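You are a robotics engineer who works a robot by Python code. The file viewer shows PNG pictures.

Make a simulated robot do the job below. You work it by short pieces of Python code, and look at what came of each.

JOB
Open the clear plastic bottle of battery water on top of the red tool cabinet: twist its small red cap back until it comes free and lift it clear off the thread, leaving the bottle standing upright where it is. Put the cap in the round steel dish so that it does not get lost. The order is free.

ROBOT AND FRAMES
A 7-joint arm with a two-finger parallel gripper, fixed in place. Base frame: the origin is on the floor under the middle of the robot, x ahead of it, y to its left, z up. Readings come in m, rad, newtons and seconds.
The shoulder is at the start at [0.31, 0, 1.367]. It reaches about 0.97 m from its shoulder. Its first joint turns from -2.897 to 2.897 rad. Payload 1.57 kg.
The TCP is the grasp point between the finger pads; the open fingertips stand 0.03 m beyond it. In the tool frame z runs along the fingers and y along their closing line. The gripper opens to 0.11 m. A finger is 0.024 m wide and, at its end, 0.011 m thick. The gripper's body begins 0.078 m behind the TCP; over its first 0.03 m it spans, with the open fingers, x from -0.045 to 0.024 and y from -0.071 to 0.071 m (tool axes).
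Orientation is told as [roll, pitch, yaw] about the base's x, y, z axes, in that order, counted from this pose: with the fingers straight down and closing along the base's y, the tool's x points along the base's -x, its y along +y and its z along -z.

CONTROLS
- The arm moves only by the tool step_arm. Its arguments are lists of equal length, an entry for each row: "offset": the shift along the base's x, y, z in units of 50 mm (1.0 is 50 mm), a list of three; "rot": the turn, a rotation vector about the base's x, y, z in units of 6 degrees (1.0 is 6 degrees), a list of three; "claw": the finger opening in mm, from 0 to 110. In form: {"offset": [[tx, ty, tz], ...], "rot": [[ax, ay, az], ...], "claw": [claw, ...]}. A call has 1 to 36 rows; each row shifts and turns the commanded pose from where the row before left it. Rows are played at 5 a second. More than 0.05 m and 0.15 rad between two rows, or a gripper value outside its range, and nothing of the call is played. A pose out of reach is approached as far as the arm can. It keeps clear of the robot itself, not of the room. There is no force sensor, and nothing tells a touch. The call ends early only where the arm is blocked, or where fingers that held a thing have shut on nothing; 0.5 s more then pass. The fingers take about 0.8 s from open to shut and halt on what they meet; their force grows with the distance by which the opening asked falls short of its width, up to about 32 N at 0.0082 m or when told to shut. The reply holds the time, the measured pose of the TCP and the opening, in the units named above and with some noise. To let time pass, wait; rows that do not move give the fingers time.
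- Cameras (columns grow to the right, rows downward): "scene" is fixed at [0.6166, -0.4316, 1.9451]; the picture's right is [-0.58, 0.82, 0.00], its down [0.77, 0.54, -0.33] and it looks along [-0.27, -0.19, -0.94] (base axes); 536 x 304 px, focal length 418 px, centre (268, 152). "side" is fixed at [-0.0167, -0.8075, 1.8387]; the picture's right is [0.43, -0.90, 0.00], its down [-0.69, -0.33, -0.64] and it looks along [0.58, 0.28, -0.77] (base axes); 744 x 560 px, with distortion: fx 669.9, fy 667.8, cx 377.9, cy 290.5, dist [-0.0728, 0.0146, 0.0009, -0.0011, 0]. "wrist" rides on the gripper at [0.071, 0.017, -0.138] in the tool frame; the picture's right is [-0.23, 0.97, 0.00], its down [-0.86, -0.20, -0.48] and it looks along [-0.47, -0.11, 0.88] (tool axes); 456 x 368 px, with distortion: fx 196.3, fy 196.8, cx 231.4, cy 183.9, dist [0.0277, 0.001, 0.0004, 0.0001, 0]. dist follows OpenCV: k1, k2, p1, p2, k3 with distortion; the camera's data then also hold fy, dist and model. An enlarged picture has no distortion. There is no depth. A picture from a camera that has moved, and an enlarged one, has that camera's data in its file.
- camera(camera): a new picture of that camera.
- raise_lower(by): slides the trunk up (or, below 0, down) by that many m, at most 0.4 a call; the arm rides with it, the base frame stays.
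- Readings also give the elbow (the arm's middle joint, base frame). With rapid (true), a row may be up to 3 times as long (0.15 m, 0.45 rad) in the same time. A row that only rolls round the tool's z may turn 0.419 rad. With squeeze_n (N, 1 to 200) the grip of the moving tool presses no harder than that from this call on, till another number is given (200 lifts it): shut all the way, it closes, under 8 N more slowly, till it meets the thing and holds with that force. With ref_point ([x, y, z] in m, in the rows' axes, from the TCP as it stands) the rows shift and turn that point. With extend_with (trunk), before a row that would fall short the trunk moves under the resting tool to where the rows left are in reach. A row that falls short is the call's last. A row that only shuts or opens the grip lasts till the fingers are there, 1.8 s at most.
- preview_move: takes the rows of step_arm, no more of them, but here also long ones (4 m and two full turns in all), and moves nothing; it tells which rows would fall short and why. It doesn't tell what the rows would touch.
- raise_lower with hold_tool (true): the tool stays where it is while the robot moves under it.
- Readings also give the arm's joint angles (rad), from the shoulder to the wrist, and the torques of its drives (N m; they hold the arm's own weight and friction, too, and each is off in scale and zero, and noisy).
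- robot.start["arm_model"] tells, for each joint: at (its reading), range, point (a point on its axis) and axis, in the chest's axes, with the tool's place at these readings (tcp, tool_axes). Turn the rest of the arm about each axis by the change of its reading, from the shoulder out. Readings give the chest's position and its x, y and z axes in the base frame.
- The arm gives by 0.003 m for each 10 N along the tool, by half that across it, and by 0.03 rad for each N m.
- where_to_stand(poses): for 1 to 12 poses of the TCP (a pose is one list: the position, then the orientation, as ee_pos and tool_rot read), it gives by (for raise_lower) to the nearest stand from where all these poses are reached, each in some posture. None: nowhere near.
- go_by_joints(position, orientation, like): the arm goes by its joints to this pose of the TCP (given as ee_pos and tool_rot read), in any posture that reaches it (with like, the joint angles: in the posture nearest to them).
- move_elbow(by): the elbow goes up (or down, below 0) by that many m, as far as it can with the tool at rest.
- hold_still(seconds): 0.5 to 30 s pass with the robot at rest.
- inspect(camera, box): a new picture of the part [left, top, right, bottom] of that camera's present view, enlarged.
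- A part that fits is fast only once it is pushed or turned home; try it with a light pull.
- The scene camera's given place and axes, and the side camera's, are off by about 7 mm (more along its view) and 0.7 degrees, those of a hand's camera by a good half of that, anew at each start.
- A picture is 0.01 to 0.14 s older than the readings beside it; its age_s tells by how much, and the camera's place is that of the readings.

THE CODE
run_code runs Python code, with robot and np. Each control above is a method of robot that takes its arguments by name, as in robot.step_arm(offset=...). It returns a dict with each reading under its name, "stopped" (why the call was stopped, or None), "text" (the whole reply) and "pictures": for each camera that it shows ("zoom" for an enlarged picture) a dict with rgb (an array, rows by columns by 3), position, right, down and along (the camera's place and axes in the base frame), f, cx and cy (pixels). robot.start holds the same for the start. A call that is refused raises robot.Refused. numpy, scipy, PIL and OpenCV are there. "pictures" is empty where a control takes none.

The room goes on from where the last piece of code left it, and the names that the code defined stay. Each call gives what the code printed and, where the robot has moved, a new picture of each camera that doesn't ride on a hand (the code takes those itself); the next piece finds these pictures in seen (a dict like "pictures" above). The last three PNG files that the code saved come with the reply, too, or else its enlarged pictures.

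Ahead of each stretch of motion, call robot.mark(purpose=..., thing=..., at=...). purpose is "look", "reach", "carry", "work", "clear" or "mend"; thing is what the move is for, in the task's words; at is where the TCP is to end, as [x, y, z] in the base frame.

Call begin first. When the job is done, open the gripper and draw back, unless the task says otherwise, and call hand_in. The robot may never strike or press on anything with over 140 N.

Request:
begin()

```text
The code runs in /workdir/runs/start0.
t: 0.0
ee_pos: [0.2863, -0.4136, 1.3774]
tool_rot: [0.001, 0.0, 0.0]
opening: 0.1101
joint angles: [0.74, 1.805, 1.04, 1.89, 1.152, 1.977, 0.36]
joint torques: [-0.94, 15.95, -7.94, -2.91, 0.38, 0.06, 0.02]
elbow: [0.5599, -0.2681, 1.4751]
trunk travel left (down, up): [-0.542, 0.068]
chest position: [0.3112, -0.0011, 1.3654]
chest axes: [[1.0, 0.0004, -0.0004], [-0.0004, 1.0, 0.0007], [0.0004, -0.0007, 1.0]]
at 0 s; pictures: scene, side
```

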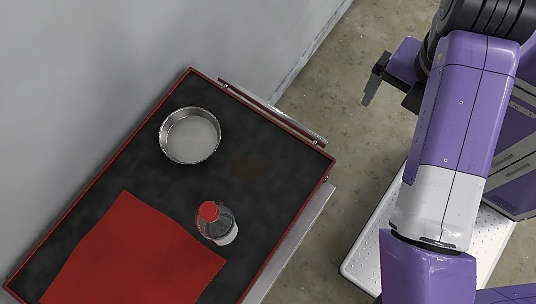

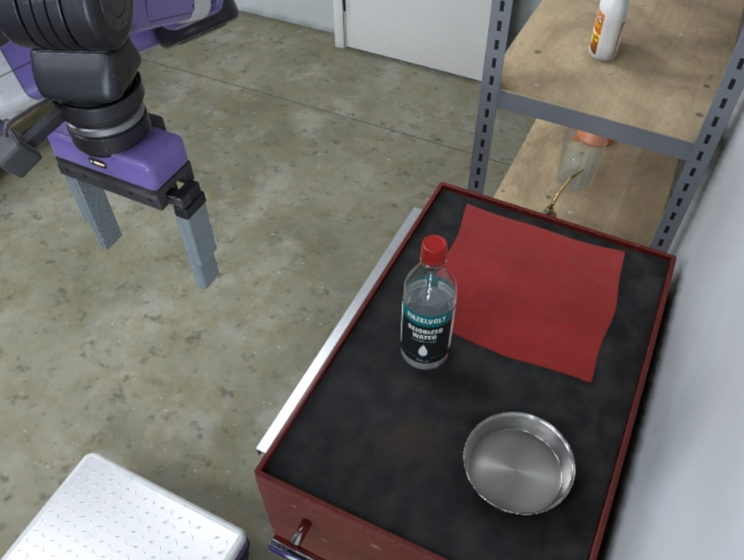

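```python
import pprint
s=robot.start
for k,v in s.items():
    if k!='pictures': pprint.pprint((k,v))
for k,p in s['pictures'].items():
    print(k,{a:b for a,b in p.items() if a!='rgb'})
from PIL import Image
r1=robot.inspect(camera='side',box=[360,220,500,380])
r2=robot.inspect(camera='scene',box=[175,185,255,260])
r3=robot.camera(camera='wrist')
for i,r in enumerate([r1,r2,r3]):
    for k,p in r['pictures'].items():
        print(k,p['rgb'].shape,{a:b for a,b in p.items() if a!='rgb'})
        Image.fromarray(p['rgb']).save(f'a{i}.png')
```

```text
('stopped', None)
('text',
 't: 0.0\n'
 'ee_pos: [0.2863, -0.4136, 1.3774]\n'
 'tool_rot: [0.001, 0.0, 0.0]\n'
 'opening: 0.1101\n'
 'joint angles: [0.74, 1.805, 1.04, 1.89, 1.152, 1.977, 0.36]\n'
 'joint torques: [-0.94, 15.95, -7.94, -2.91, 0.38, 0.06, 0.02]\n'
 'elbow: [0.5599, -0.2681, 1.4751]\n'
 'trunk travel left (down, up): [-0.542, 0.068]\n'
 'chest position: [0.3112, -0.0011, 1.3654]\n'
 'chest axes: [[1.0, 0.0004, -0.0004], [-0.0004, 1.0, 0.0007], [0.0004, '
 '-0.0007, 1.0]]')
('t', 0.0)
('ee_pos', [0.2863, -0.4136, 1.3774])
('tool_rot', [0.001, 0.0, 0.0])
('opening', 0.1101)
('joint angles', [0.74, 1.805, 1.04, 1.89, 1.152, 1.977, 0.36])
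('joint torques', [-0.94, 15.95, -7.94, -2.91, 0.38, 0.06, 0.02])
('elbow', [0.5599, -0.2681, 1.4751])
('trunk travel left (down, up)', [-0.542, 0.068])
('chest position', [0.3112, -0.0011, 1.3654])
('chest axes',
 [[1.0, 0.0004, -0.0004], [-0.0004, 1.0, 0.0007], [0.0004, -0.0007, 1.0]])
('arm_model',
 {'at': [0.74037, 1.80415, 1.03987, 1.89002, 1.15192, 1.97676, 0.36041],
  'axis': [[0.0004, -0.0007, -1.0],
           [-0.6745, -0.7382, 0.0002],
           [0.7181, -0.6561, 0.2319],
           [-0.194, -0.5088, -0.8387],
           [-0.8599, -0.3233, 0.395],
           [0.3524, -0.9359, 0.0013],
           [0.0004, -0.0012, -1.0]],
  'point': [[-0.0006, 0.001, 0.1009],
            [-0.0006, 0.001, 0.0009],
            [0.0817, -0.0742, 0.0274],
            [0.2481, -0.2706, 0.1081],
            [0.1729, -0.336, 0.1651],
            [-0.025, -0.4103, 0.256],
            [-0.0249, -0.4104, 0.186]],
  'range': [[-2.86234, 2.86234],
            [-1.46608, 2.16421],
            [-2.56563, 2.56563],
            [0.03491, 2.56563],
            [-2.86234, 2.86234],
            [-2.00713, 2.00713],
            [-3.00197, 3.00197]],
  'slides': [False, False, False, False, False, False, False],
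  'tcp': [-0.0249, -0.4106, 0.013],
  'tool_axes': [[-1.0, 0.0002, -0.0004],
                [0.0002, 1.0, -0.0012],
                [0.0004, -0.0012, -1.0]]})
scene {'position': array([ 0.6166, -0.4316,  1.9451]), 'right': array([-0.5774,  0.8164,  0.    ]), 'down': array([ 0.7697,  0.5444, -0.3333]), 'along': array([-0.2721, -0.1925, -0.9428]), 'f': 417.6, 'cx': 268.0, 'cy': 152.0, 'age_s': 0.079}
wrist {'position': array([ 0.2144, -0.3964,  1.5141]), 'right': array([2.273e-01, 9.738e-01, 5.000e-04]), 'down': array([ 0.8547, -0.1998,  0.4791]), 'along': array([ 0.4667, -0.1085, -0.8778]), 'f': 196.3, 'cx': 231.4, 'cy': 183.9, 'fy': 196.8, 'dist': array([0.0277, 0.001 , 0.0004, 0.0001, 0.    ]), 'model': 'radial', 'age_s': 0.024}
side {'position': array([-0.0167, -0.8075,  1.8387]), 'right': array([ 0.434 , -0.9009,  0.    ]), 'down': array([-0.6894, -0.3321, -0.6438]), 'along': array([ 0.58  ,  0.2794, -0.7652]), 'f': 669.9, 'cx': 377.9, 'cy': 290.5, 'fy': 667.8, 'dist': array([-0.0728,  0.0146,  0.0009, -0.0011,  0.    ]), 'model': 'radial', 'age_s': 0.076}
zoom (564, 744, 3) {'position': array([-0.0167, -0.8075,  1.8387]), 'right': array([ 0.434 , -0.9009,  0.    ]), 'down': array([-0.6894, -0.3321, -0.6438]), 'along': array([ 0.58  ,  0.2794, -0.7652]), 'f': 2346.4, 'cx': 188.6, 'cy': 248.7, 'age_s': 0.076}
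zoom (304, 536, 3) {'position': array([ 0.6166, -0.4316,  1.9451]), 'right': array([-0.5774,  0.8164,  0.    ]), 'down': array([ 0.7697,  0.5444, -0.3333]), 'along': array([-0.2721, -0.1925, -0.9428]), 'f': 1692.7, 'cx': 482.8, 'cy': -133.8, 'age_s': 0.079}
wrist (368, 456, 3) {'position': array([ 0.2144, -0.3964,  1.5141]), 'right': array([2.273e-01, 9.738e-01, 5.000e-04]), 'down': array([ 0.8547, -0.1998,  0.4791]), 'along': array([ 0.4667, -0.1085, -0.8778]), 'f': 196.3, 'cx': 231.4, 'cy': 183.9, 'fy': 196.8, 'dist': array([0.0277, 0.001 , 0.0004, 0.0001, 0.    ]), 'model': 'radial', 'age_s': 0.024}
at 0 s; pictures: a0.png, a1.png, a2.png
```

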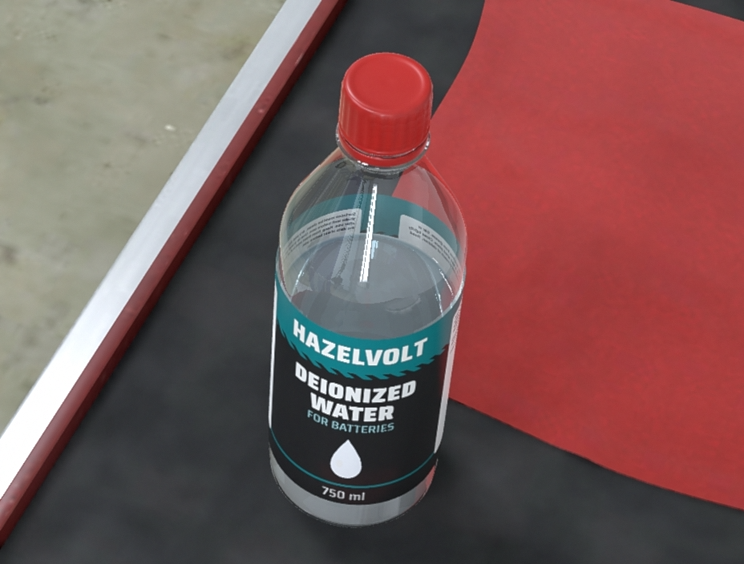

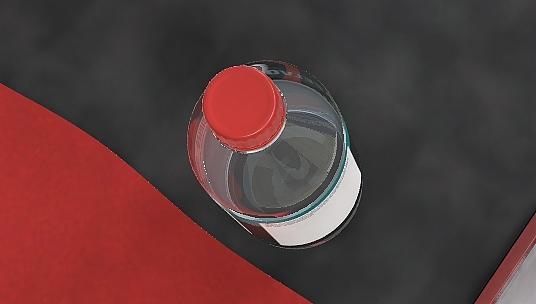

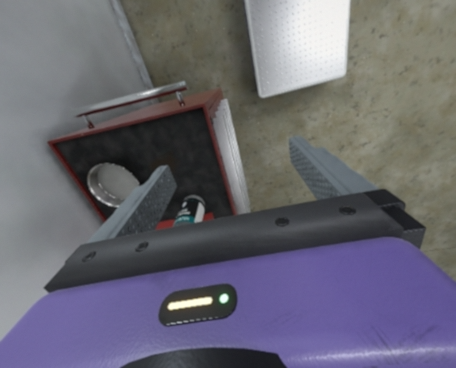

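```python
import cv2
def ray(p,u,v):
    fx=p['f'];fy=p.get('fy',fx)
    if 'dist' in p:
        K=np.array([[fx,0,p['cx']],[0,fy,p['cy']],[0,0,1]])
        x,y=cv2.undistortPoints(np.array([[[u,v]]],float),K,np.array(p['dist']))[0,0]
    else:
        x=(u-p['cx'])/fx;y=(v-p['cy'])/fy
    d=np.array(p['along'])+x*np.array(p['right'])+y*np.array(p['down'])
    return np.array(p['position']),d/np.linalg.norm(d)
def proj(p,X):
    X=np.atleast_2d(X)-np.array(p['position'])
    c=np.stack([X@p['right'],X@p['down'],X@p['along']],1)
    fx=p['f'];fy=p.get('fy',fx)
    K=np.array([[fx,0,p['cx']],[0,fy,p['cy']],[0,0,1]])
    return cv2.projectPoints(c,np.zeros(3),np.zeros(3),K,np.array(p.get('dist',np.zeros(5)),float))[0][:,0]
def tri(*rs):
    A=np.zeros((3,3));b=np.zeros(3)
    for o,d in rs:
        M=np.eye(3)-np.outer(d,d);A+=M;b+=M@o
    X=np.linalg.solve(A,b)
    return X,[float(np.linalg.norm(np.cross(X-o,d))) for o,d in rs]
def atz(r,z):
    o,d=r;return o+d*(z-o[2])/d[2]
zs=r1['pictures']['zoom'];zc=r2['pictures']['zoom']
S=s['pictures']['side'];C=s['pictures']['scene'];W=r3['pictures']['wrist']
print('cap',tri(ray(zs,387,82),ray(zc,239,101)))
print('dish',tri(ray(S,519,463),ray(C,190,135)))
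print('corner',tri(ray(S,257,471),ray(C,336,160),ray(W,221,91)))
print('corner',tri(ray(S,257,471),ray(C,336,160)))
print('cloth',tri(ray(S,592,381),ray(C,124,190)))
print('corner far',tri(ray(S,675,257),ray(C,2,286)))
z1=robot.inspect(camera='side',box=[440,395,600,530])['pictures']['zoom']
z2=robot.inspect(camera='scene',box=[145,100,235,170])['pictures']['zoom']
z3=robot.inspect(camera='side',box=[390,225,480,295])['pictures']['zoom']
for i,z in enumerate([z1,z2,z3]): Image.fromarray(z['rgb']).save(f'a{i}.png')
```

```text
cap (array([ 0.55767609, -0.60800043,  1.21541165]), [0.0036927524799640304, 0.0036927524799640625])
dish (array([ 0.42045502, -0.80401991,  1.00844255]), [0.0024578011861272385, 0.002457801186127392])
corner (array([ 0.2567917 , -0.46362552,  0.96180611]), [0.024217932837005664, 0.019186925804393355, 0.03743810499713496])
corner (array([ 0.2649089 , -0.48474188,  0.98844325]), [0.004321701078433427, 0.004321701078433279])
cloth (array([ 0.61568484, -0.86090687,  0.97202335]), [0.00489473807079599, 0.004894738070795977])
corner far (array([ 0.93553569, -0.93309776,  0.97509153]), [0.004336831962075986, 0.004336831962076369])
at 0 s; pictures: a0.png, a1.png, a2.png
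```

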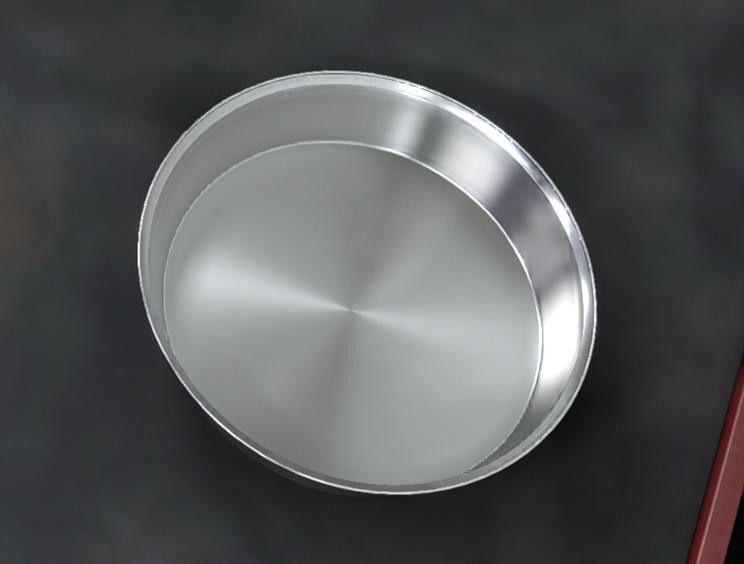

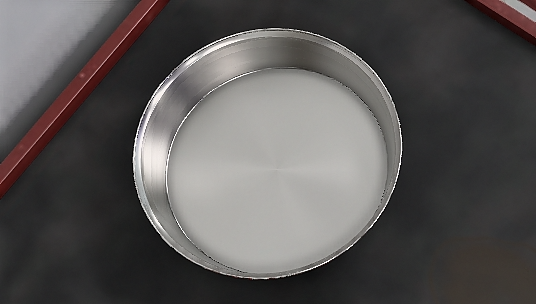

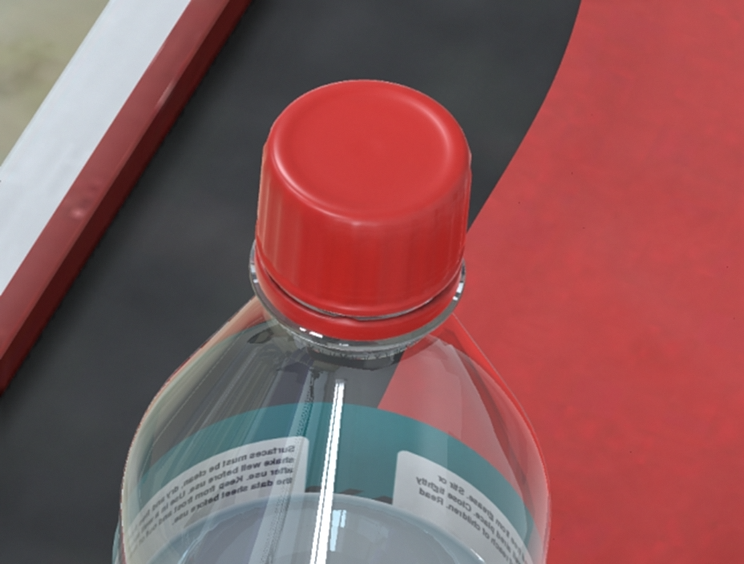

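```python
print(z3['f'],z1['f'],z2['f'])
cap0,_=tri(ray(z3,367,150),ray(zc,239,101));print(cap0,_)
d=(cap0-z3['position'])@z3['along'];print('cap dia',209*d/z3['f'])
for h in [0,0.018,0.02,0.022,0.024,0.028,0.03]:
    u=z3['position']-cap0;u[2]=0;u/=np.linalg.norm(u)
    print(h,proj(z3,cap0+u*0.0168-[0,0,h]))
print('dish floor',tri(ray(z1,351,310),ray(z2,277,170)))
print('dish rim',tri(ray(z1,367,283),ray(z2,267,153)), 470*0.89/z1['f'])
print(proj(W,[0.2649,-0.4847,0.988]))
for yaw in [-90,-120,-150,-180]:
    r=robot.preview_move(offset=[[(0.558-0.2863)/.05,(-0.608+0.4136)/.05,(1.28-1.3774)/.05],[0,0,-1.1],[0,0,0],[0,0,0]],rot=[[0,0,yaw/6*0.999],[0,0,0],[0,0,27],[0,0,27]],claw=[60,60,60,60])
    print(yaw,r)
```

```text
5369.8 2714.8 1813.6
[ 0.55761883 -0.60812842  1.21481004] [0.0036765968742387316, 0.0036765968742390777]
cap dia 0.03371408191406008
0 [[337.75706436 228.88902713]]
0.018 [[331.02178723 305.22330323]]
0.02 [[330.2865758  313.55582338]]
0.022 [[329.55394414 321.85910567]]
0.024 [[328.8238787  330.13330373]]
0.028 [[327.37139273 346.59505624]]
0.03 [[326.64894556 354.7829126 ]]
dish floor (array([ 0.42113678, -0.80285425,  0.98412349]), [0.0028363128388706168, 0.0028363128388704884])
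dish rim (array([ 0.42094669, -0.80488231,  1.00674523]), [0.0026106728027766256, 0.002610672802777118]) 0.1540813319581553
[[201.61716488 107.53203013]]
-90 {'stopped': None, 'text': 'every row is in reach', 'every row is in reach': '', 'pictures': {}}
-120 {'stopped': None, 'text': 'would fall short: row 1, 2, 3 (row 1: joint 7 at its end (1 is at the shoulder); short by 0.054 m and 0.314 rad; another posture of the arm reaches the last pose; with extend_with the robot looks for a place from which the rows are in reach)', 'would fall short': 'row 1, 2, 3 (row 1: joint 7 at its end (1 is at the shoulder); short by 0.054 m and 0.314 rad; another posture of the arm reaches the last pose; with extend_with the robot looks for a place from which the rows are in reach)', 'pictures': {}}
-150 {'stopped': None, 'text': 'would fall short: row 1, 2, 3 (row 1: joint 6, 7 at its end (1 is at the shoulder); short by 0.095 m and 0.698 rad; another posture of the arm reaches the last pose; with extend_with the robot looks for a place from which the rows are in reach)', 'would fall short': 'row 1, 2, 3 (row 1: joint 6, 7 at its end (1 is at the shoulder); short by 0.095 m and 0.698 rad; another posture of the arm reaches the last pose; with extend_with the robot looks for a place from which the rows are in reach)', 'pictures': {}}
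-180 {'stopped': None, 'text': 'would fall short: row 1, 2, 3 (row 1: joint 6, 7 at its end (1 is at the shoulder); short by 0.126 m and 1.134 rad; another posture of the arm reaches the last pose; with extend_with the robot looks for a place from which the rows are in reach)', 'would fall short': 'row 1, 2, 3 (row 1: joint 6, 7 at its end (1 is at the shoulder); short by 0.126 m and 1.134 rad; another posture of the arm reaches the last pose; with extend_with the robot looks for a place from which the rows are in reach)', 'pictures': {}}
at 0 s; pictures: scene, side
```

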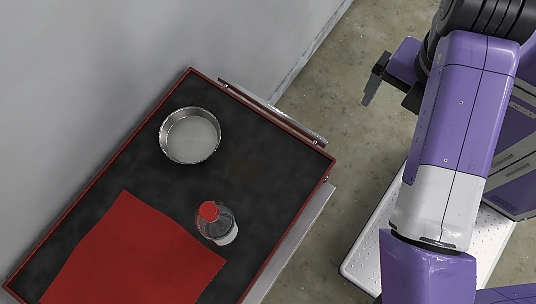

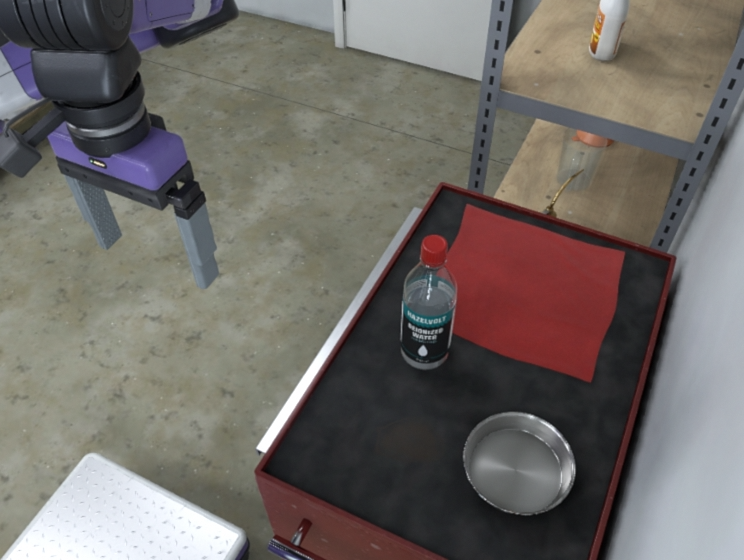

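```python
from scipy.spatial.transform import Rotation as R
am=s['arm_model']
def fk(q,chest=s['chest position'],axes=s['chest axes']):
    T=np.eye(4);pts=[]
    for i in range(7):
        a=np.array(am['axis'][i]);a=a/np.linalg.norm(a);p=np.array(am['point'][i])
        pts.append((T[:3,:3]@p+T[:3,3],T[:3,:3]@a))
        M=np.eye(4);M[:3,:3]=R.from_rotvec(a*(q[i]-am['at'][i])).as_matrix();M[:3,3]=p-M[:3,:3]@p
        T=T@M
    A=np.array(axes).T
    P=A@(T[:3,:3]@am['tcp']+T[:3,3])+chest
    Rm=A@T[:3,:3]@np.array(am['tool_axes']).T
    J=np.array([np.r_[np.cross(A@a,P-(A@p+chest)),A@a] for p,a in pts]).T
    return P,Rm,J,[A@p+chest for p,a in pts]
print(fk(s['joint angles'])[0])
for yaw in [-95,-100,-105]:
  for tot in [330,340,350,360]:
    r=robot.preview_move(offset=[[(0.558-0.2863)/.05,(-0.608+0.4136)/.05,(1.28-1.3774)/.05],[0,0,-1.1],[0,0,0],[0,0,0],[0,0,0]],rot=[[0,0,yaw/6],[0,0,0]]+[[0,0,tot/18]]*3,claw=[60]*5)
    print(yaw,tot,r['text'][:200])
for yaw in [-90,0,90]:
    r=robot.preview_move(offset=[[(0.558-0.2863)/.05,(-0.608+0.4136)/.05,(1.28-1.3774)/.05],[(0.421-0.558)/.05,(-0.803+.608)/.05,-2],[0,0,-3.3]],rot=[[0,0,yaw/6],[0,0,0],[0,0,0]],claw=[60]*3)
    print(yaw,r['text'])
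print(robot.where_to_stand(poses=[[0.558,-0.608,1.28,0,0,-1.57],[0.558,-0.608,1.22,0,0,-1.57],[0.421,-0.803,1.015,0,0,0]]))
z=robot.inspect(camera='side',box=[50,150,250,300])['pictures']['zoom'];Image.fromarray(z['rgb']).save('a0.png');g0s=z
z=robot.inspect(camera='scene',box=[340,40,440,115])['pictures']['zoom'];Image.fromarray(z['rgb']).save('a1.png');g0c=z
z=robot.inspect(camera='wrist',box=[120,100,340,250])['pictures']['zoom'];Image.fromarray(z['rgb']).save('a2.png');g0w=z
```

```text
[ 0.28668784 -0.41172334  1.37830507]
-95 330 would fall short: row 1, 2 (row 1: joint 7 at its end (1 is at the shoulder); short by 0.01 m and 0.052 rad; another posture of the arm reaches the last pose; with extend_with the robot looks for a pl
-95 340 would fall short: row 1, 2 (row 1: joint 7 at its end (1 is at the shoulder); short by 0.01 m and 0.052 rad; another posture of the arm reaches the last pose; with extend_with the robot looks for a pl
-95 350 would fall short: row 1, 2 (row 1: joint 7 at its end (1 is at the shoulder); short by 0.01 m and 0.052 rad; another posture of the arm reaches the last pose; with extend_with the robot looks for a pl
-95 360 would fall short: row 1, 2 (row 1: joint 7 at its end (1 is at the shoulder); short by 0.01 m and 0.052 rad; another posture of the arm reaches the last pose; with extend_with the robot looks for a pl
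-100 330 would fall short: row 1, 2 (row 1: joint 7 at its end (1 is at the shoulder); short by 0.019 m and 0.105 rad; another posture of the arm reaches the last pose; with extend_with the robot looks for a p
-100 340 would fall short: row 1, 2 (row 1: joint 7 at its end (1 is at the shoulder); short by 0.019 m and 0.105 rad; another posture of the arm reaches the last pose; with extend_with the robot looks for a p
-100 350 would fall short: row 1, 2 (row 1: joint 7 at its end (1 is at the shoulder); short by 0.019 m and 0.105 rad; another posture of the arm reaches the last pose; with extend_with the robot looks for a p
-100 360 would fall short: row 1, 2 (row 1: joint 7 at its end (1 is at the shoulder); short by 0.019 m and 0.105 rad; another posture of the arm reaches the last pose; with extend_with the robot looks for a p
-105 330 would fall short: row 1, 2, 3 (row 1: joint 7 at its end (1 is at the shoulder); short by 0.028 m and 0.157 rad; another posture of the arm reaches the last pose; with extend_with the robot looks for 
-105 340 would fall short: row 1, 2, 3 (row 1: joint 7 at its end (1 is at the shoulder); short by 0.028 m and 0.157 rad; another posture of the arm reaches the last pose; with extend_with the robot looks for 
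-105 350 would fall short: row 1, 2, 3 (row 1: joint 7 at its end (1 is at the shoulder); short by 0.028 m and 0.157 rad; another posture of the arm reaches the last pose; with extend_with the robot looks for 
-105 360 would fall short: row 1, 2, 3 (row 1: joint 7 at its end (1 is at the shoulder); short by 0.028 m and 0.157 rad; another posture of the arm reaches the last pose; with extend_with the robot looks for 
-90 would fall short: row 2, 3 (row 2: joint 7 at its end (1 is at the shoulder); short by 0.238 m and 0.0 rad; no clear posture reaches the last pose from here; with extend_with the robot looks for a place from which the rows are in reach)
0 would fall short: row 2, 3 (row 2: the arm is stretched; short by 0.146 m and 0.0 rad; no clear posture reaches the last pose from here; with extend_with the robot looks for a place from which the rows are in reach)
90 would fall short: row 2, 3 (row 2: the arm is stretched; short by 0.146 m and 0.0 rad; no clear posture reaches the last pose from here; with extend_with the robot looks for a place from which the rows are in reach)
{'stopped': None, 'text': 'by: None', 'by': None, 'pictures': {}}
at 0 s; pictures: scene, side, a0.png, a1.png, a2.png
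```

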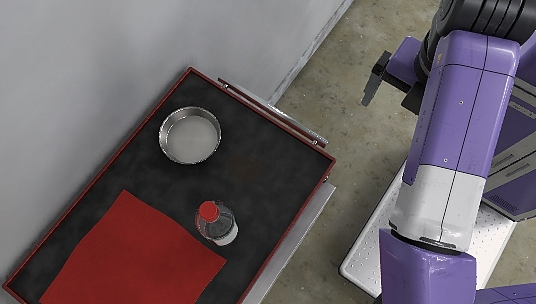

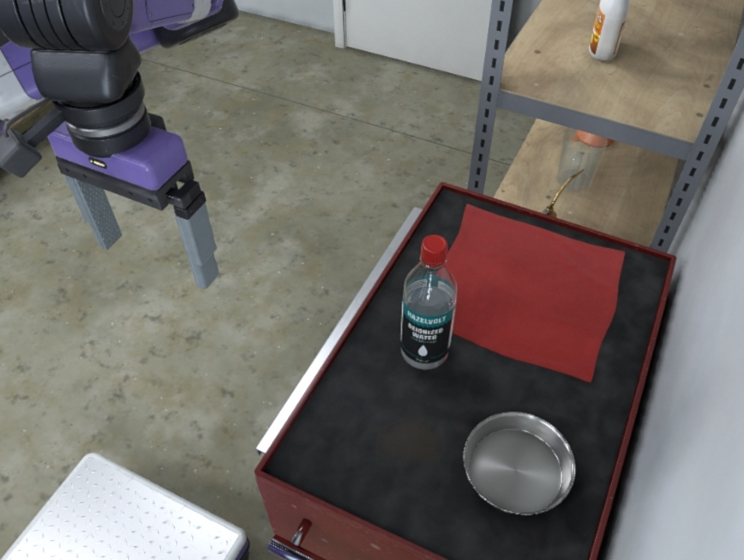

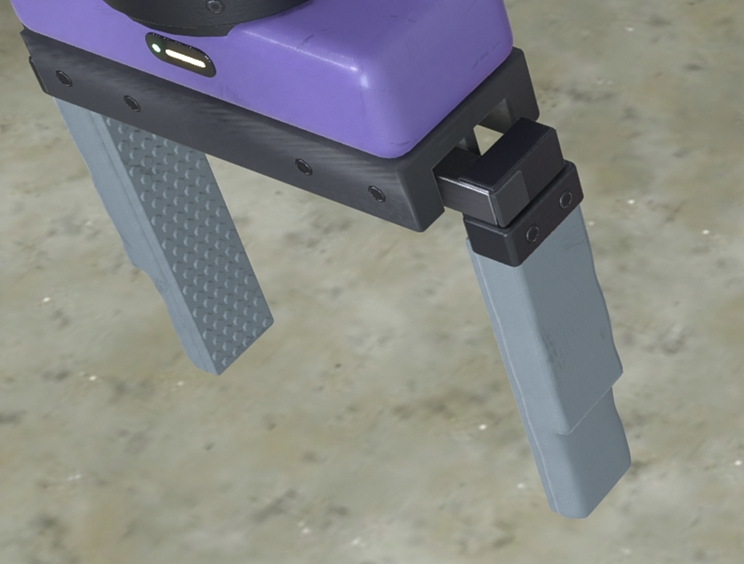

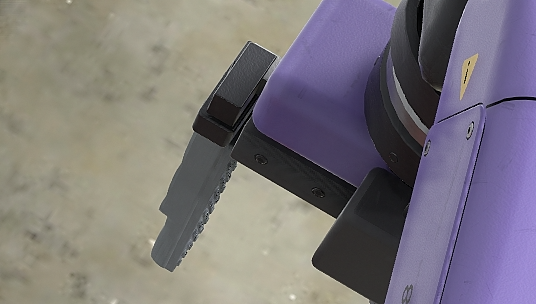

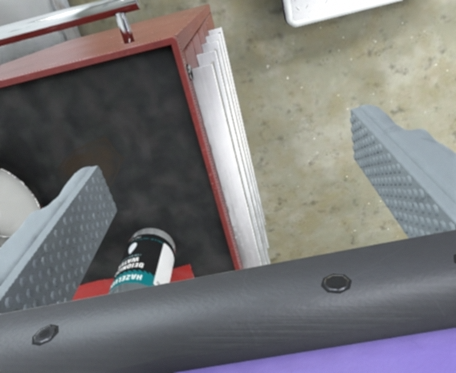

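```python
R0=np.diag([-1.,1,-1])
def Rt(rot): return R.from_euler('xyz',rot).as_matrix()@R0
def tips(r):
    P=np.array(r['ee_pos']);M=Rt(r['tool_rot']);o=r['opening']/2
    return np.array([P+M@[x,y,0.03] for y in (o,-o) for x in (0.012,-0.012)])
for n,p in [('side',g0s),('scene',g0c),('wrist',g0w)]:
    print(n,p['f'],proj(p,tips(s)).round(1).tolist())
rad=np.array([0.421-0.311,-0.803,0]);rad/=np.linalg.norm(rad);az=np.degrees(np.arctan2(rad[1],rad[0]));print(az)
for tilt in [15,20,25,30,35]:
  for yaw in [az,az+180]:
    M=R.from_rotvec(np.cross([0,0,-1],rad)*np.radians(tilt))*R.from_euler('z',yaw,degrees=True)
    zt=M.apply([0,0,-1]);P=np.array([0.421,-0.803,1.003])-0.012*rad-0.02*zt
    print(tilt,round(yaw),P.round(3),robot.where_to_stand(poses=[list(P)+list(M.as_euler('xyz'))])['text'],robot.where_to_stand(poses=[list(P)+list(M.as_euler('xyz')),[0.558,-0.608,1.27,0,0,-1.57]])['text'])
```

```text
side 2419.6 [[202.3, 404.0], [259.6, 347.9], [529.5, 536.8], [582.5, 475.3]]
scene 1692.7 [[451.4, 389.5], [421.4, 438.0], [200.4, 238.8], [169.0, 284.2]]
wrist 410.5 [[352.5, 117.1], [357.3, 169.0], [102.8, 172.4], [121.8, 217.8]]
-82.1998121158183
15 -82 [ 0.419 -0.786  1.022] by: None by: None
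15 98 [ 0.419 -0.786  1.022] by: None by: None
20 -82 [ 0.418 -0.784  1.022] by: None by: None
20 98 [ 0.418 -0.784  1.022] by: None by: None
25 -82 [ 0.418 -0.783  1.021] by: None by: None
25 98 [ 0.418 -0.783  1.021] by: None by: None
30 -82 [ 0.418 -0.781  1.02 ] by: -0.1 by: 0.0
30 98 [ 0.418 -0.781  1.02 ] by: -0.1 by: 0.0
35 -82 [ 0.418 -0.78   1.019] by: -0.1 by: 0.0
35 98 [ 0.418 -0.78   1.019] by: -0.1 by: 0.0
at 0 s; pictures: scene, side
```

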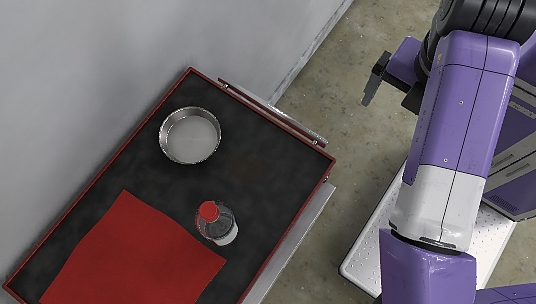

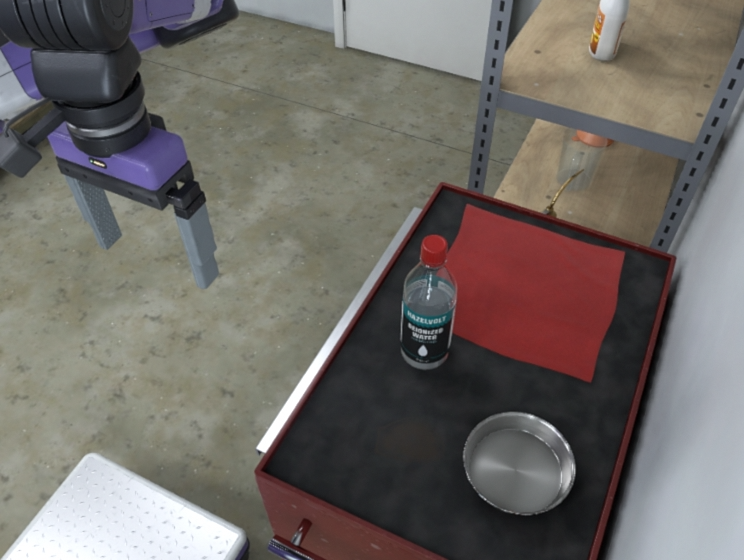

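```python
ks=np.array([17,-28])/2419.6*0.9;kc=np.array([3,-13])/1692.7*0.95
cap1,e=tri(ray(z3,*(np.array([367,150])-ks*z3['f'])),ray(zc,*(np.array([239,101])-kc*zc['f'])));print(cap1,e)
dish1,e=tri(ray(z1,*(np.array([351,310])-ks*z1['f'])),ray(z2,*(np.array([277,170])-kc*z2['f'])));print(dish1,e)
cmdP=np.array(s['ee_pos']);cmdR=R.from_euler('xyz',s['tool_rot'])
def rows(Ps,Rs,claws):
    off=[];rot=[];p=cmdP;q=cmdR
    for P,Q in zip(Ps,Rs):
        off.append(((np.array(P)-p)/0.05).tolist());rot.append((np.degrees((Q*q.inv()).as_rotvec())/6).tolist());p=np.array(P);q=Q
    return dict(offset=off,rot=rot,claw=[float(c) for c in claws])
def play(Ps,Rs,claws,**k):
    global cmdP,cmdR,last
    last=robot.step_arm(**rows(Ps,Rs,claws),**k)
    cmdP=np.array(Ps[-1]);cmdR=Rs[-1]
    print(last['text'],'\nstopped:',last['stopped'])
    return last
def ss(t): return t*t*(3-2*t)
def Rz(a): return R.from_euler('z',a,degrees=True)
n=18;T=ss(np.arange(1,n+1)/n)
goal=np.array([cap1[0],cap1[1],cap1[2]+0.055])
Ps=[cmdP+(goal-cmdP)*np.array([t,t,t**1.6]) for t in T];Rs=[Rz(-88*t) for t in T];cl=[110-50*t for t in T]
pv=robot.preview_move(**rows(Ps,Rs,cl));print(pv['text'])
if pv['text'].startswith('every'):
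    robot.mark(purpose='reach',thing='red cap of the battery water bottle',at=[float(cap1[0]),float(cap1[1]),float(cap1[2]+0.013)])
    h1=play(Ps,Rs,cl)
    h1s=robot.inspect(camera='side',box=[375,190,495,290])['pictures']['zoom'];Image.fromarray(h1s['rgb']).save('a0.png')
    h1w=robot.inspect(camera='wrist',box=[165,120,305,240])['pictures']['zoom'];Image.fromarray(h1w['rgb']).resize((912,736),Image.LANCZOS).save('a1.png')
    print(h1w['rgb'].shape)
    Image.fromarray(robot.camera(camera='wrist')['pictures']['wrist']['rgb']).save('a2.png')
```

```text
[ 0.55980612 -0.60612202  1.19953095] [9.010056623704124e-05, 9.010056623694627e-05]
[ 0.42243339 -0.80403399  0.96187262] [0.0010196359217366788, 0.001019635921736866]
every row is in reach
t: 4.9
ee_pos: [0.5598, -0.6038, 1.2563]
tool_rot: [-0.004, 0.004, -1.539]
opening: 0.059
joint angles: [0.696, 1.745, 1.471, 1.016, 1.47, 1.749, 2.951]
joint torques: [-0.82, 23.02, -7.39, -1.11, 0.39, 0.14, 0.09]
elbow: [0.5713, -0.2692, 1.4385]
joints allow a turn about the tool's z of: [0.0, -5.934]
trunk travel left (down, up): [-0.542, 0.068]
chest position: [0.3104, -0.0022, 1.3672]
chest axes: [[1.0, 0.0, -0.0006], [0.0, 1.0, 0.0009], [0.0006, -0.0009, 1.0]] 
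stopped: None
(373, 456, 3)
at 5 s; pictures: scene, side, a0.png, a1.png, a2.png
```

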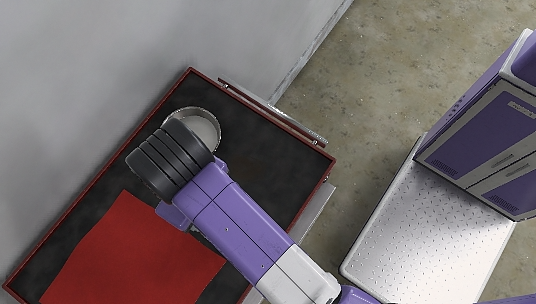

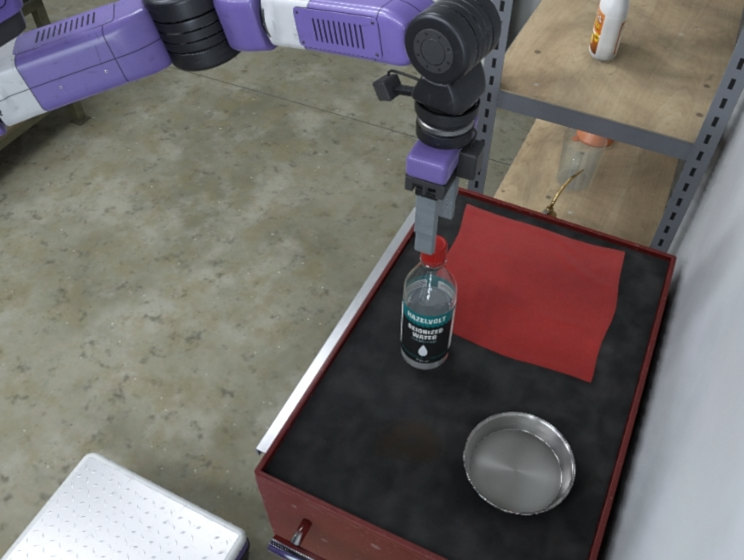

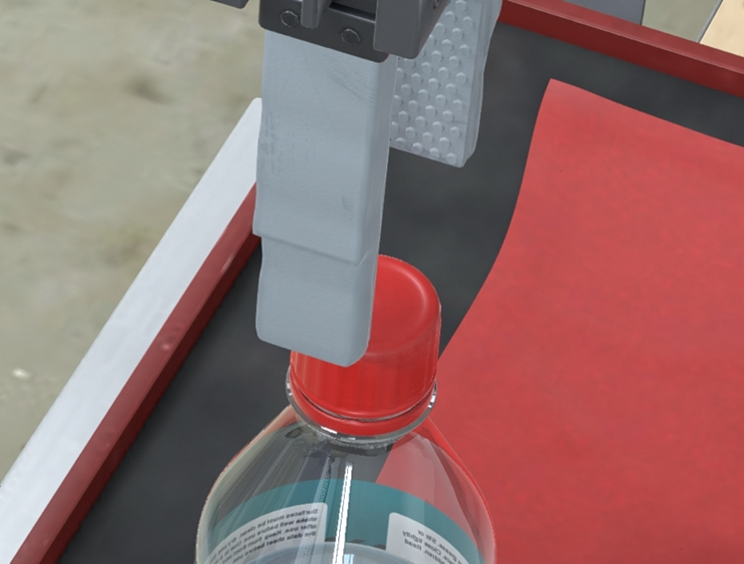

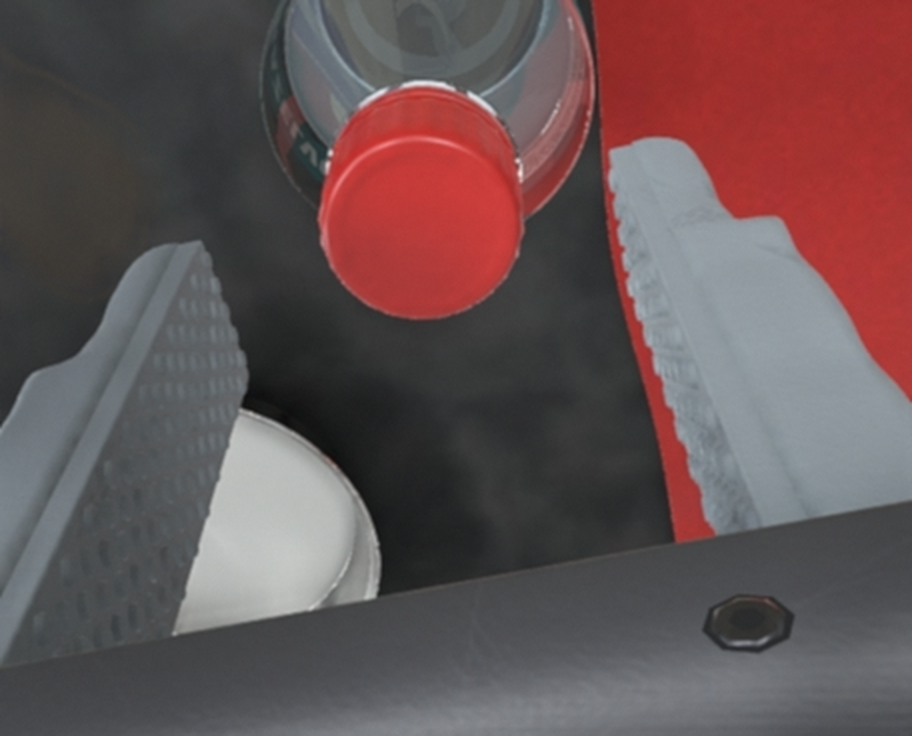

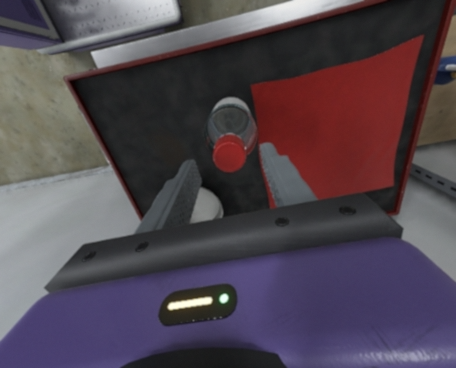

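```python
from PIL import ImageDraw
def circ(c,r,n=60):
    a=np.linspace(0,2*np.pi,n);return np.array(c)+r*np.stack([np.cos(a),np.sin(a),0*a],1)
def fingerlines(r):
    P=np.array(r['ee_pos']);M=Rt(r['tool_rot']);o=r['opening']/2;L=[]
    for sg in (1,-1):
        L.append(np.array([P+M@[x,sg*y,z] for x,y,z in [(.012,o,0),(.012,o,.03),(-.012,o,.03),(-.012,o,0)]]))
        L.append(np.array([P+M@[x,sg*y,z] for x,y,z in [(.012,o,.03),(.012,o+.011,.03),(-.012,o+.011,.03),(-.012,o,.03)]]))
    return L
def overlay(p,lines,name,sc=1,shift=(0,0),crop=None):
    im=Image.fromarray(p['rgb']);im=im.resize((im.width*sc,im.height*sc),Image.LANCZOS);d=ImageDraw.Draw(im)
    for L in lines:
        uv=(proj(p,L)+shift)*sc
        d.line([tuple(x) for x in uv],fill=(0,255,0),width=1)
    if crop: im=im.crop([c*sc for c in crop])
    im.save(name)
rr=[robot.camera(camera='wrist') for i in range(6)]
print([ (r.get('ee_pos'),r.get('tool_rot'),r.get('opening')) for r in rr])
print(np.array([r['pictures']['wrist']['position'] for r in rr]))
print({a:b for a,b in h1w.items() if a!='rgb'})
L=fingerlines(h1)+[circ(cap1,0.017),circ(cap1-[0,0,0.02],0.017)]
overlay(h1s,L,'a0.png',2,crop=(200,100,540,480));overlay(h1w,L,'a1.png',3,crop=(50,20,400,260))
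print(proj(h1s,tips(h1)),proj(h1w,tips(h1)),h1s['f'])
```

```text
[(None, None, None), (None, None, None), (None, None, None), (None, None, None), (None, None, None), (None, None, None)]
[[ 0.5726 -0.5334  1.3938]
 [ 0.5726 -0.5334  1.3938]
 [ 0.5726 -0.5334  1.3938]
 [ 0.5726 -0.5334  1.3938]
 [ 0.5726 -0.5334  1.3938]
 [ 0.5726 -0.5334  1.3938]]
{'position': array([ 0.5726, -0.5334,  1.3938]), 'right': array([ 0.9808, -0.1947, -0.0044]), 'down': array([-0.1691, -0.8625,  0.4772]), 'along': array([-0.0967, -0.4672, -0.8789]), 'f': 612.4, 'cx': 216.8, 'cy': 198.4, 'age_s': 0.025}
[[338.22931622 162.05480963]
 [434.40995723 191.37733704]
 [244.06303297 327.77755869]
 [343.54983419 359.5411035 ]] [[315.39287635  80.41833141]
 [327.43649166 156.00198413]
 [115.118935   124.68649605]
 [138.57708903 195.12444139]] 3751.0
at 5 s; pictures: a0.png, a1.png
```

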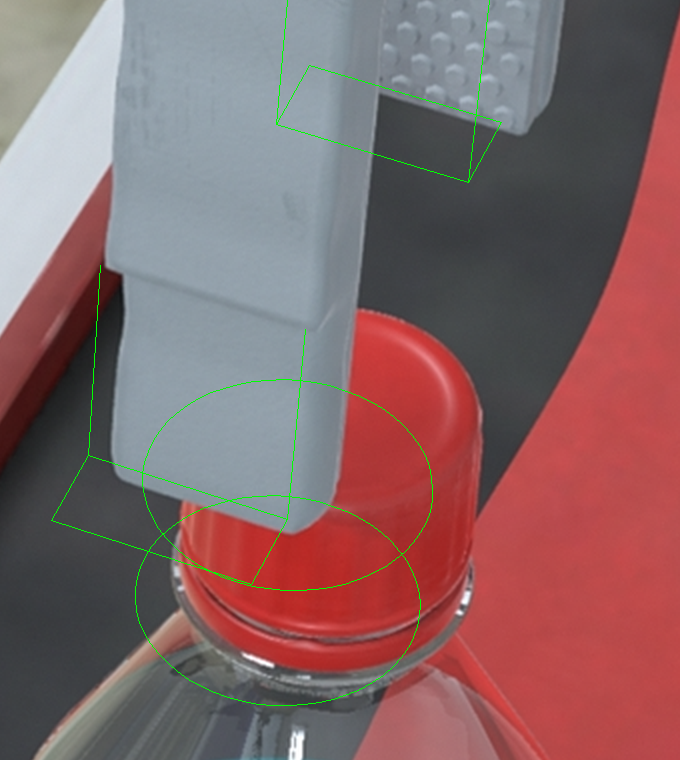

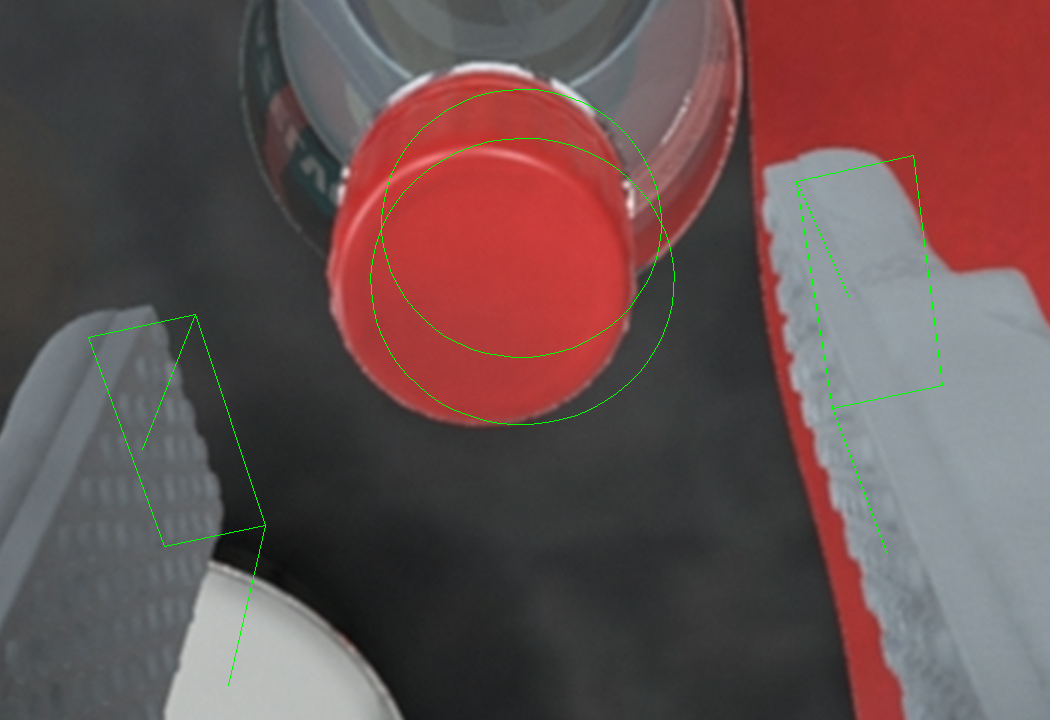

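```python
goal=cmdP+np.array([-0.0005,-0.0020,-(0.0525-0.014)])
n=5;T=ss(np.arange(1,n+1)/n)
robot.mark(purpose='reach',thing='red cap of the battery water bottle',at=goal.tolist())
h2=play([cmdP+(goal-cmdP)*t for t in T],[cmdR]*n,[60-14*t for t in T])
h2s=robot.inspect(camera='side',box=[390,215,480,295])['pictures']['zoom']
h2w=robot.inspect(camera='wrist',box=[180,140,280,220])['pictures']['zoom']
capE=np.array(h2['ee_pos'])+Rt(h2['tool_rot'])@[0,0,0.014]
L=fingerlines(h2)+[circ(capE,0.017),circ(capE-[0,0,0.02],0.017)]
overlay(h2s,L,'a0.png',2,shift=np.array([24.5,-23.5])/3751*h2s['f'],crop=(150,50,600,500))
def toolcam(p):
    q=dict(p);q['position']=np.array([0.071,0.017,-0.138]);M=Rt(s['tool_rot'])
    for k in('right','down','along'): q[k]=M.T@W[k]
    return q
def toolfing(o):
    L=[]
    for sg in (1,-1):
        L.append(np.array([[x,sg*y,z] for x,y,z in [(.012,o/2,0),(.012,o/2,.03),(-.012,o/2,.03),(-.012,o/2,0)]]))
    return L
overlay(toolcam(h2w),toolfing(h2['opening'])+[circ([0,0,0.014],0.017),circ([0,0,0.034],0.017)],'a1.png',2)
Image.fromarray(h2w['rgb']).resize((912,746),Image.LANCZOS).save('a2.png')
```

```text
t: 6.1
ee_pos: [0.5585, -0.606, 1.217]
tool_rot: [0.0, 0.003, -1.539]
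opening: 0.0471
joint angles: [0.686, 1.695, 1.499, 1.052, 1.497, 1.695, 2.934]
joint torques: [-0.69, 23.37, -7.91, -0.79, 0.37, 0.05, 0.08]
elbow: [0.5789, -0.2681, 1.4184]
joints allow a turn about the tool's z of: [0.0, -5.934]
trunk travel left (down, up): [-0.542, 0.068]
chest position: [0.3104, -0.0022, 1.3672]
chest axes: [[1.0, 0.0, -0.0006], [0.0, 1.0, 0.0009], [0.0006, -0.0009, 1.0]] 
stopped: None
at 6 s; pictures: scene, side, a0.png, a1.png, a2.png
```

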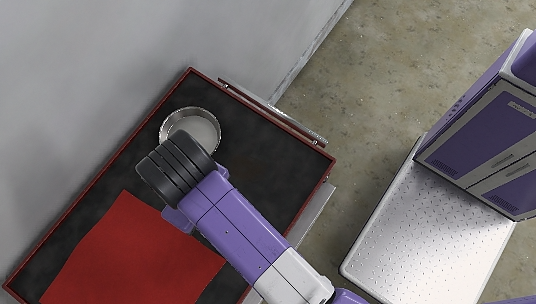

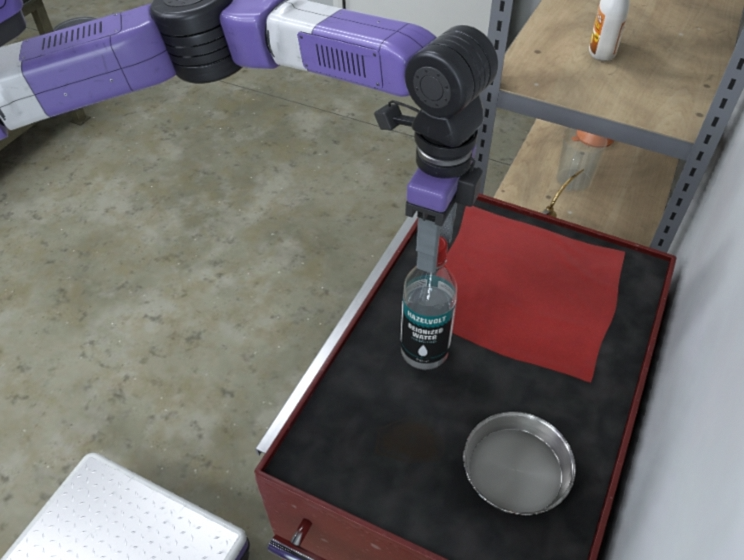

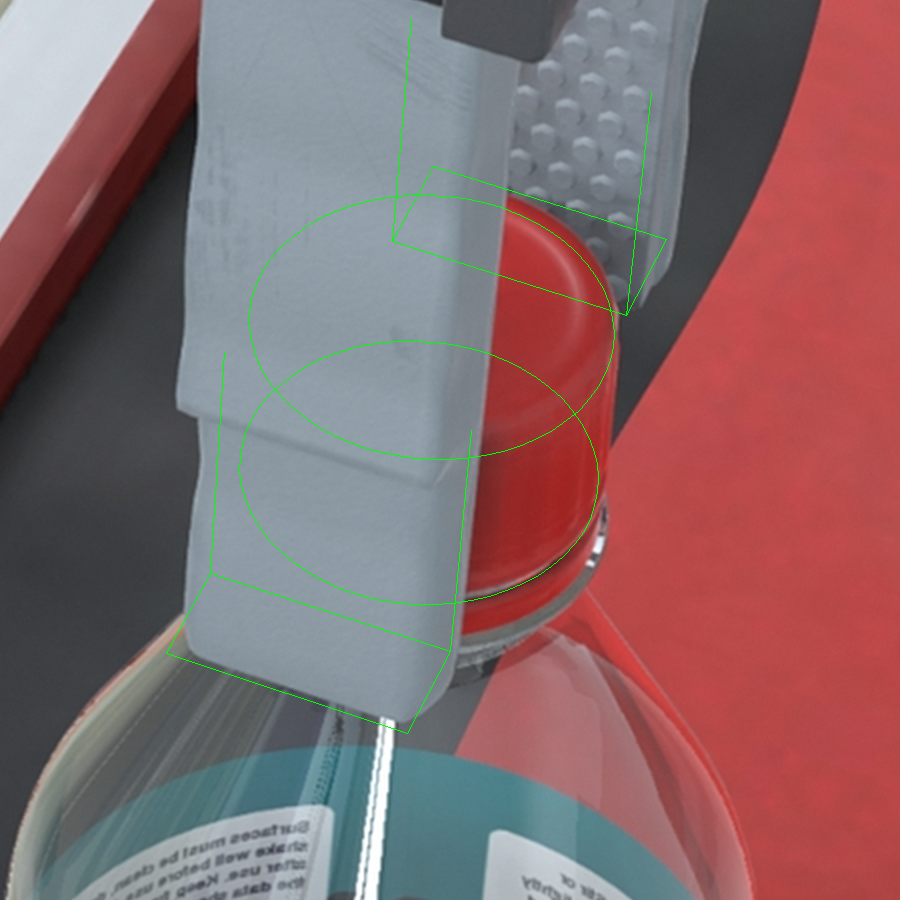

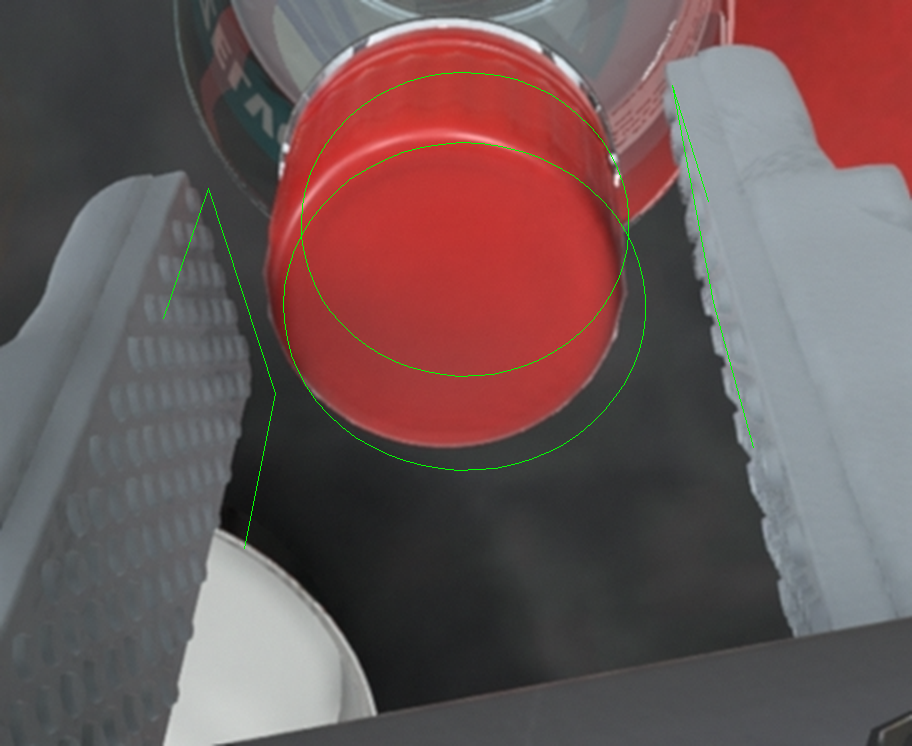

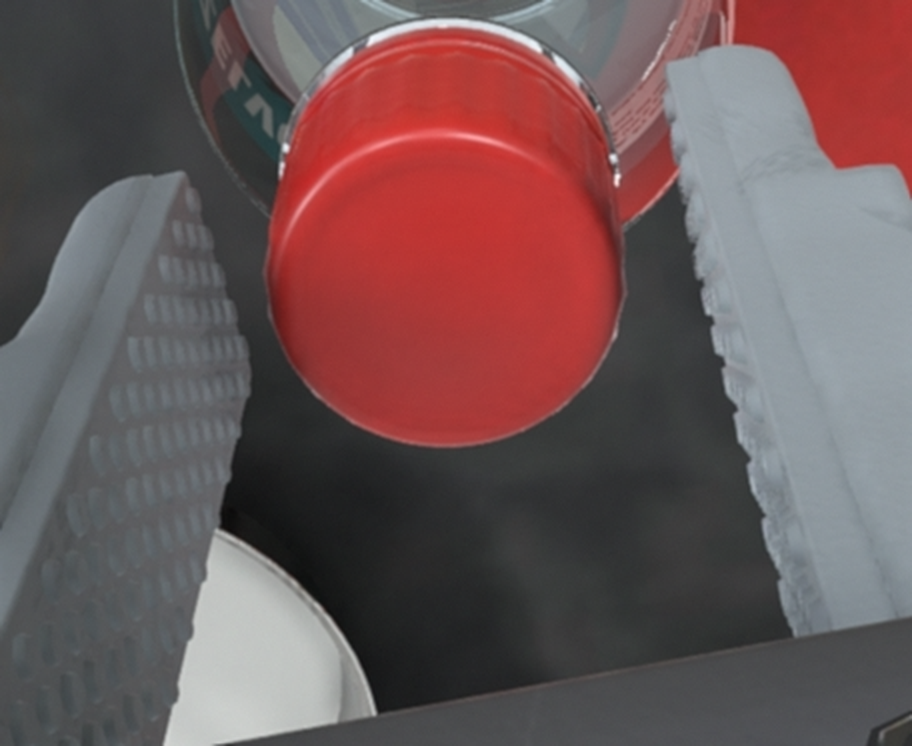

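```python
def look(tag=''):
    a=robot.inspect(camera='side',box=[360,220,500,380])['pictures']['zoom']
    b=robot.inspect(camera='wrist',box=[160,90,300,220])['pictures']['zoom']
    c=robot.inspect(camera='side',box=[390,215,480,295])['pictures']['zoom']
    Image.fromarray(a['rgb']).save('a0.png');Image.fromarray(b['rgb']).resize((912,746),Image.LANCZOS).save('a1.png');Image.fromarray(c['rgb']).save('a2.png')
    return a,b,c
ref=look()
def force(r,r0):
    J=fk(r['joint angles'],r['chest position'],r['chest axes'])[2]
    dt=np.array(r['joint torques'])-np.array(r0['joint torques'])
    F=np.linalg.lstsq(J[:3,:6].T,dt[:6],rcond=None)[0]
    return F.round(1),dt.round(2)
gripP=cmdP.copy()
robot.mark(purpose='work',thing='red cap: grip it and press the bottle onto the mat',at=(gripP-[0,0,0.007]).tolist())
Ps=[gripP,gripP,gripP]+[gripP-[0,0,d] for d in (0.002,0.005,0.007)]
h3=play(Ps,[cmdR]*6,[0]*6)
print(force(h3,h2))
l3=look()
```

```text
t: 8.0
ee_pos: [0.5577, -0.6062, 1.2183]
tool_rot: [-0.002, 0.001, -1.538]
opening: 0.0336
joint angles: [0.686, 1.695, 1.499, 1.049, 1.497, 1.696, 2.934]
joint torques: [-1.2, 14.49, -2.3, -0.2, 0.37, -0.24, 0.04]
elbow: [0.5789, -0.2681, 1.4184]
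joints allow a turn about the tool's z of: [0.0, -5.934]
trunk travel left (down, up): [-0.542, 0.068]
chest position: [0.3095, -0.0007, 1.3654]
chest axes: [[1.0, 0.0, -0.0003], [0.0, 1.0, 0.0004], [0.0003, -0.0004, 1.0]] 
stopped: None
(array([  0.6,   0.3, -16. ]), array([-0.51, -8.88,  5.61,  0.59,  0.  , -0.29, -0.04]))
at 8 s; pictures: scene, side, a0.png, a1.png, a2.png
```

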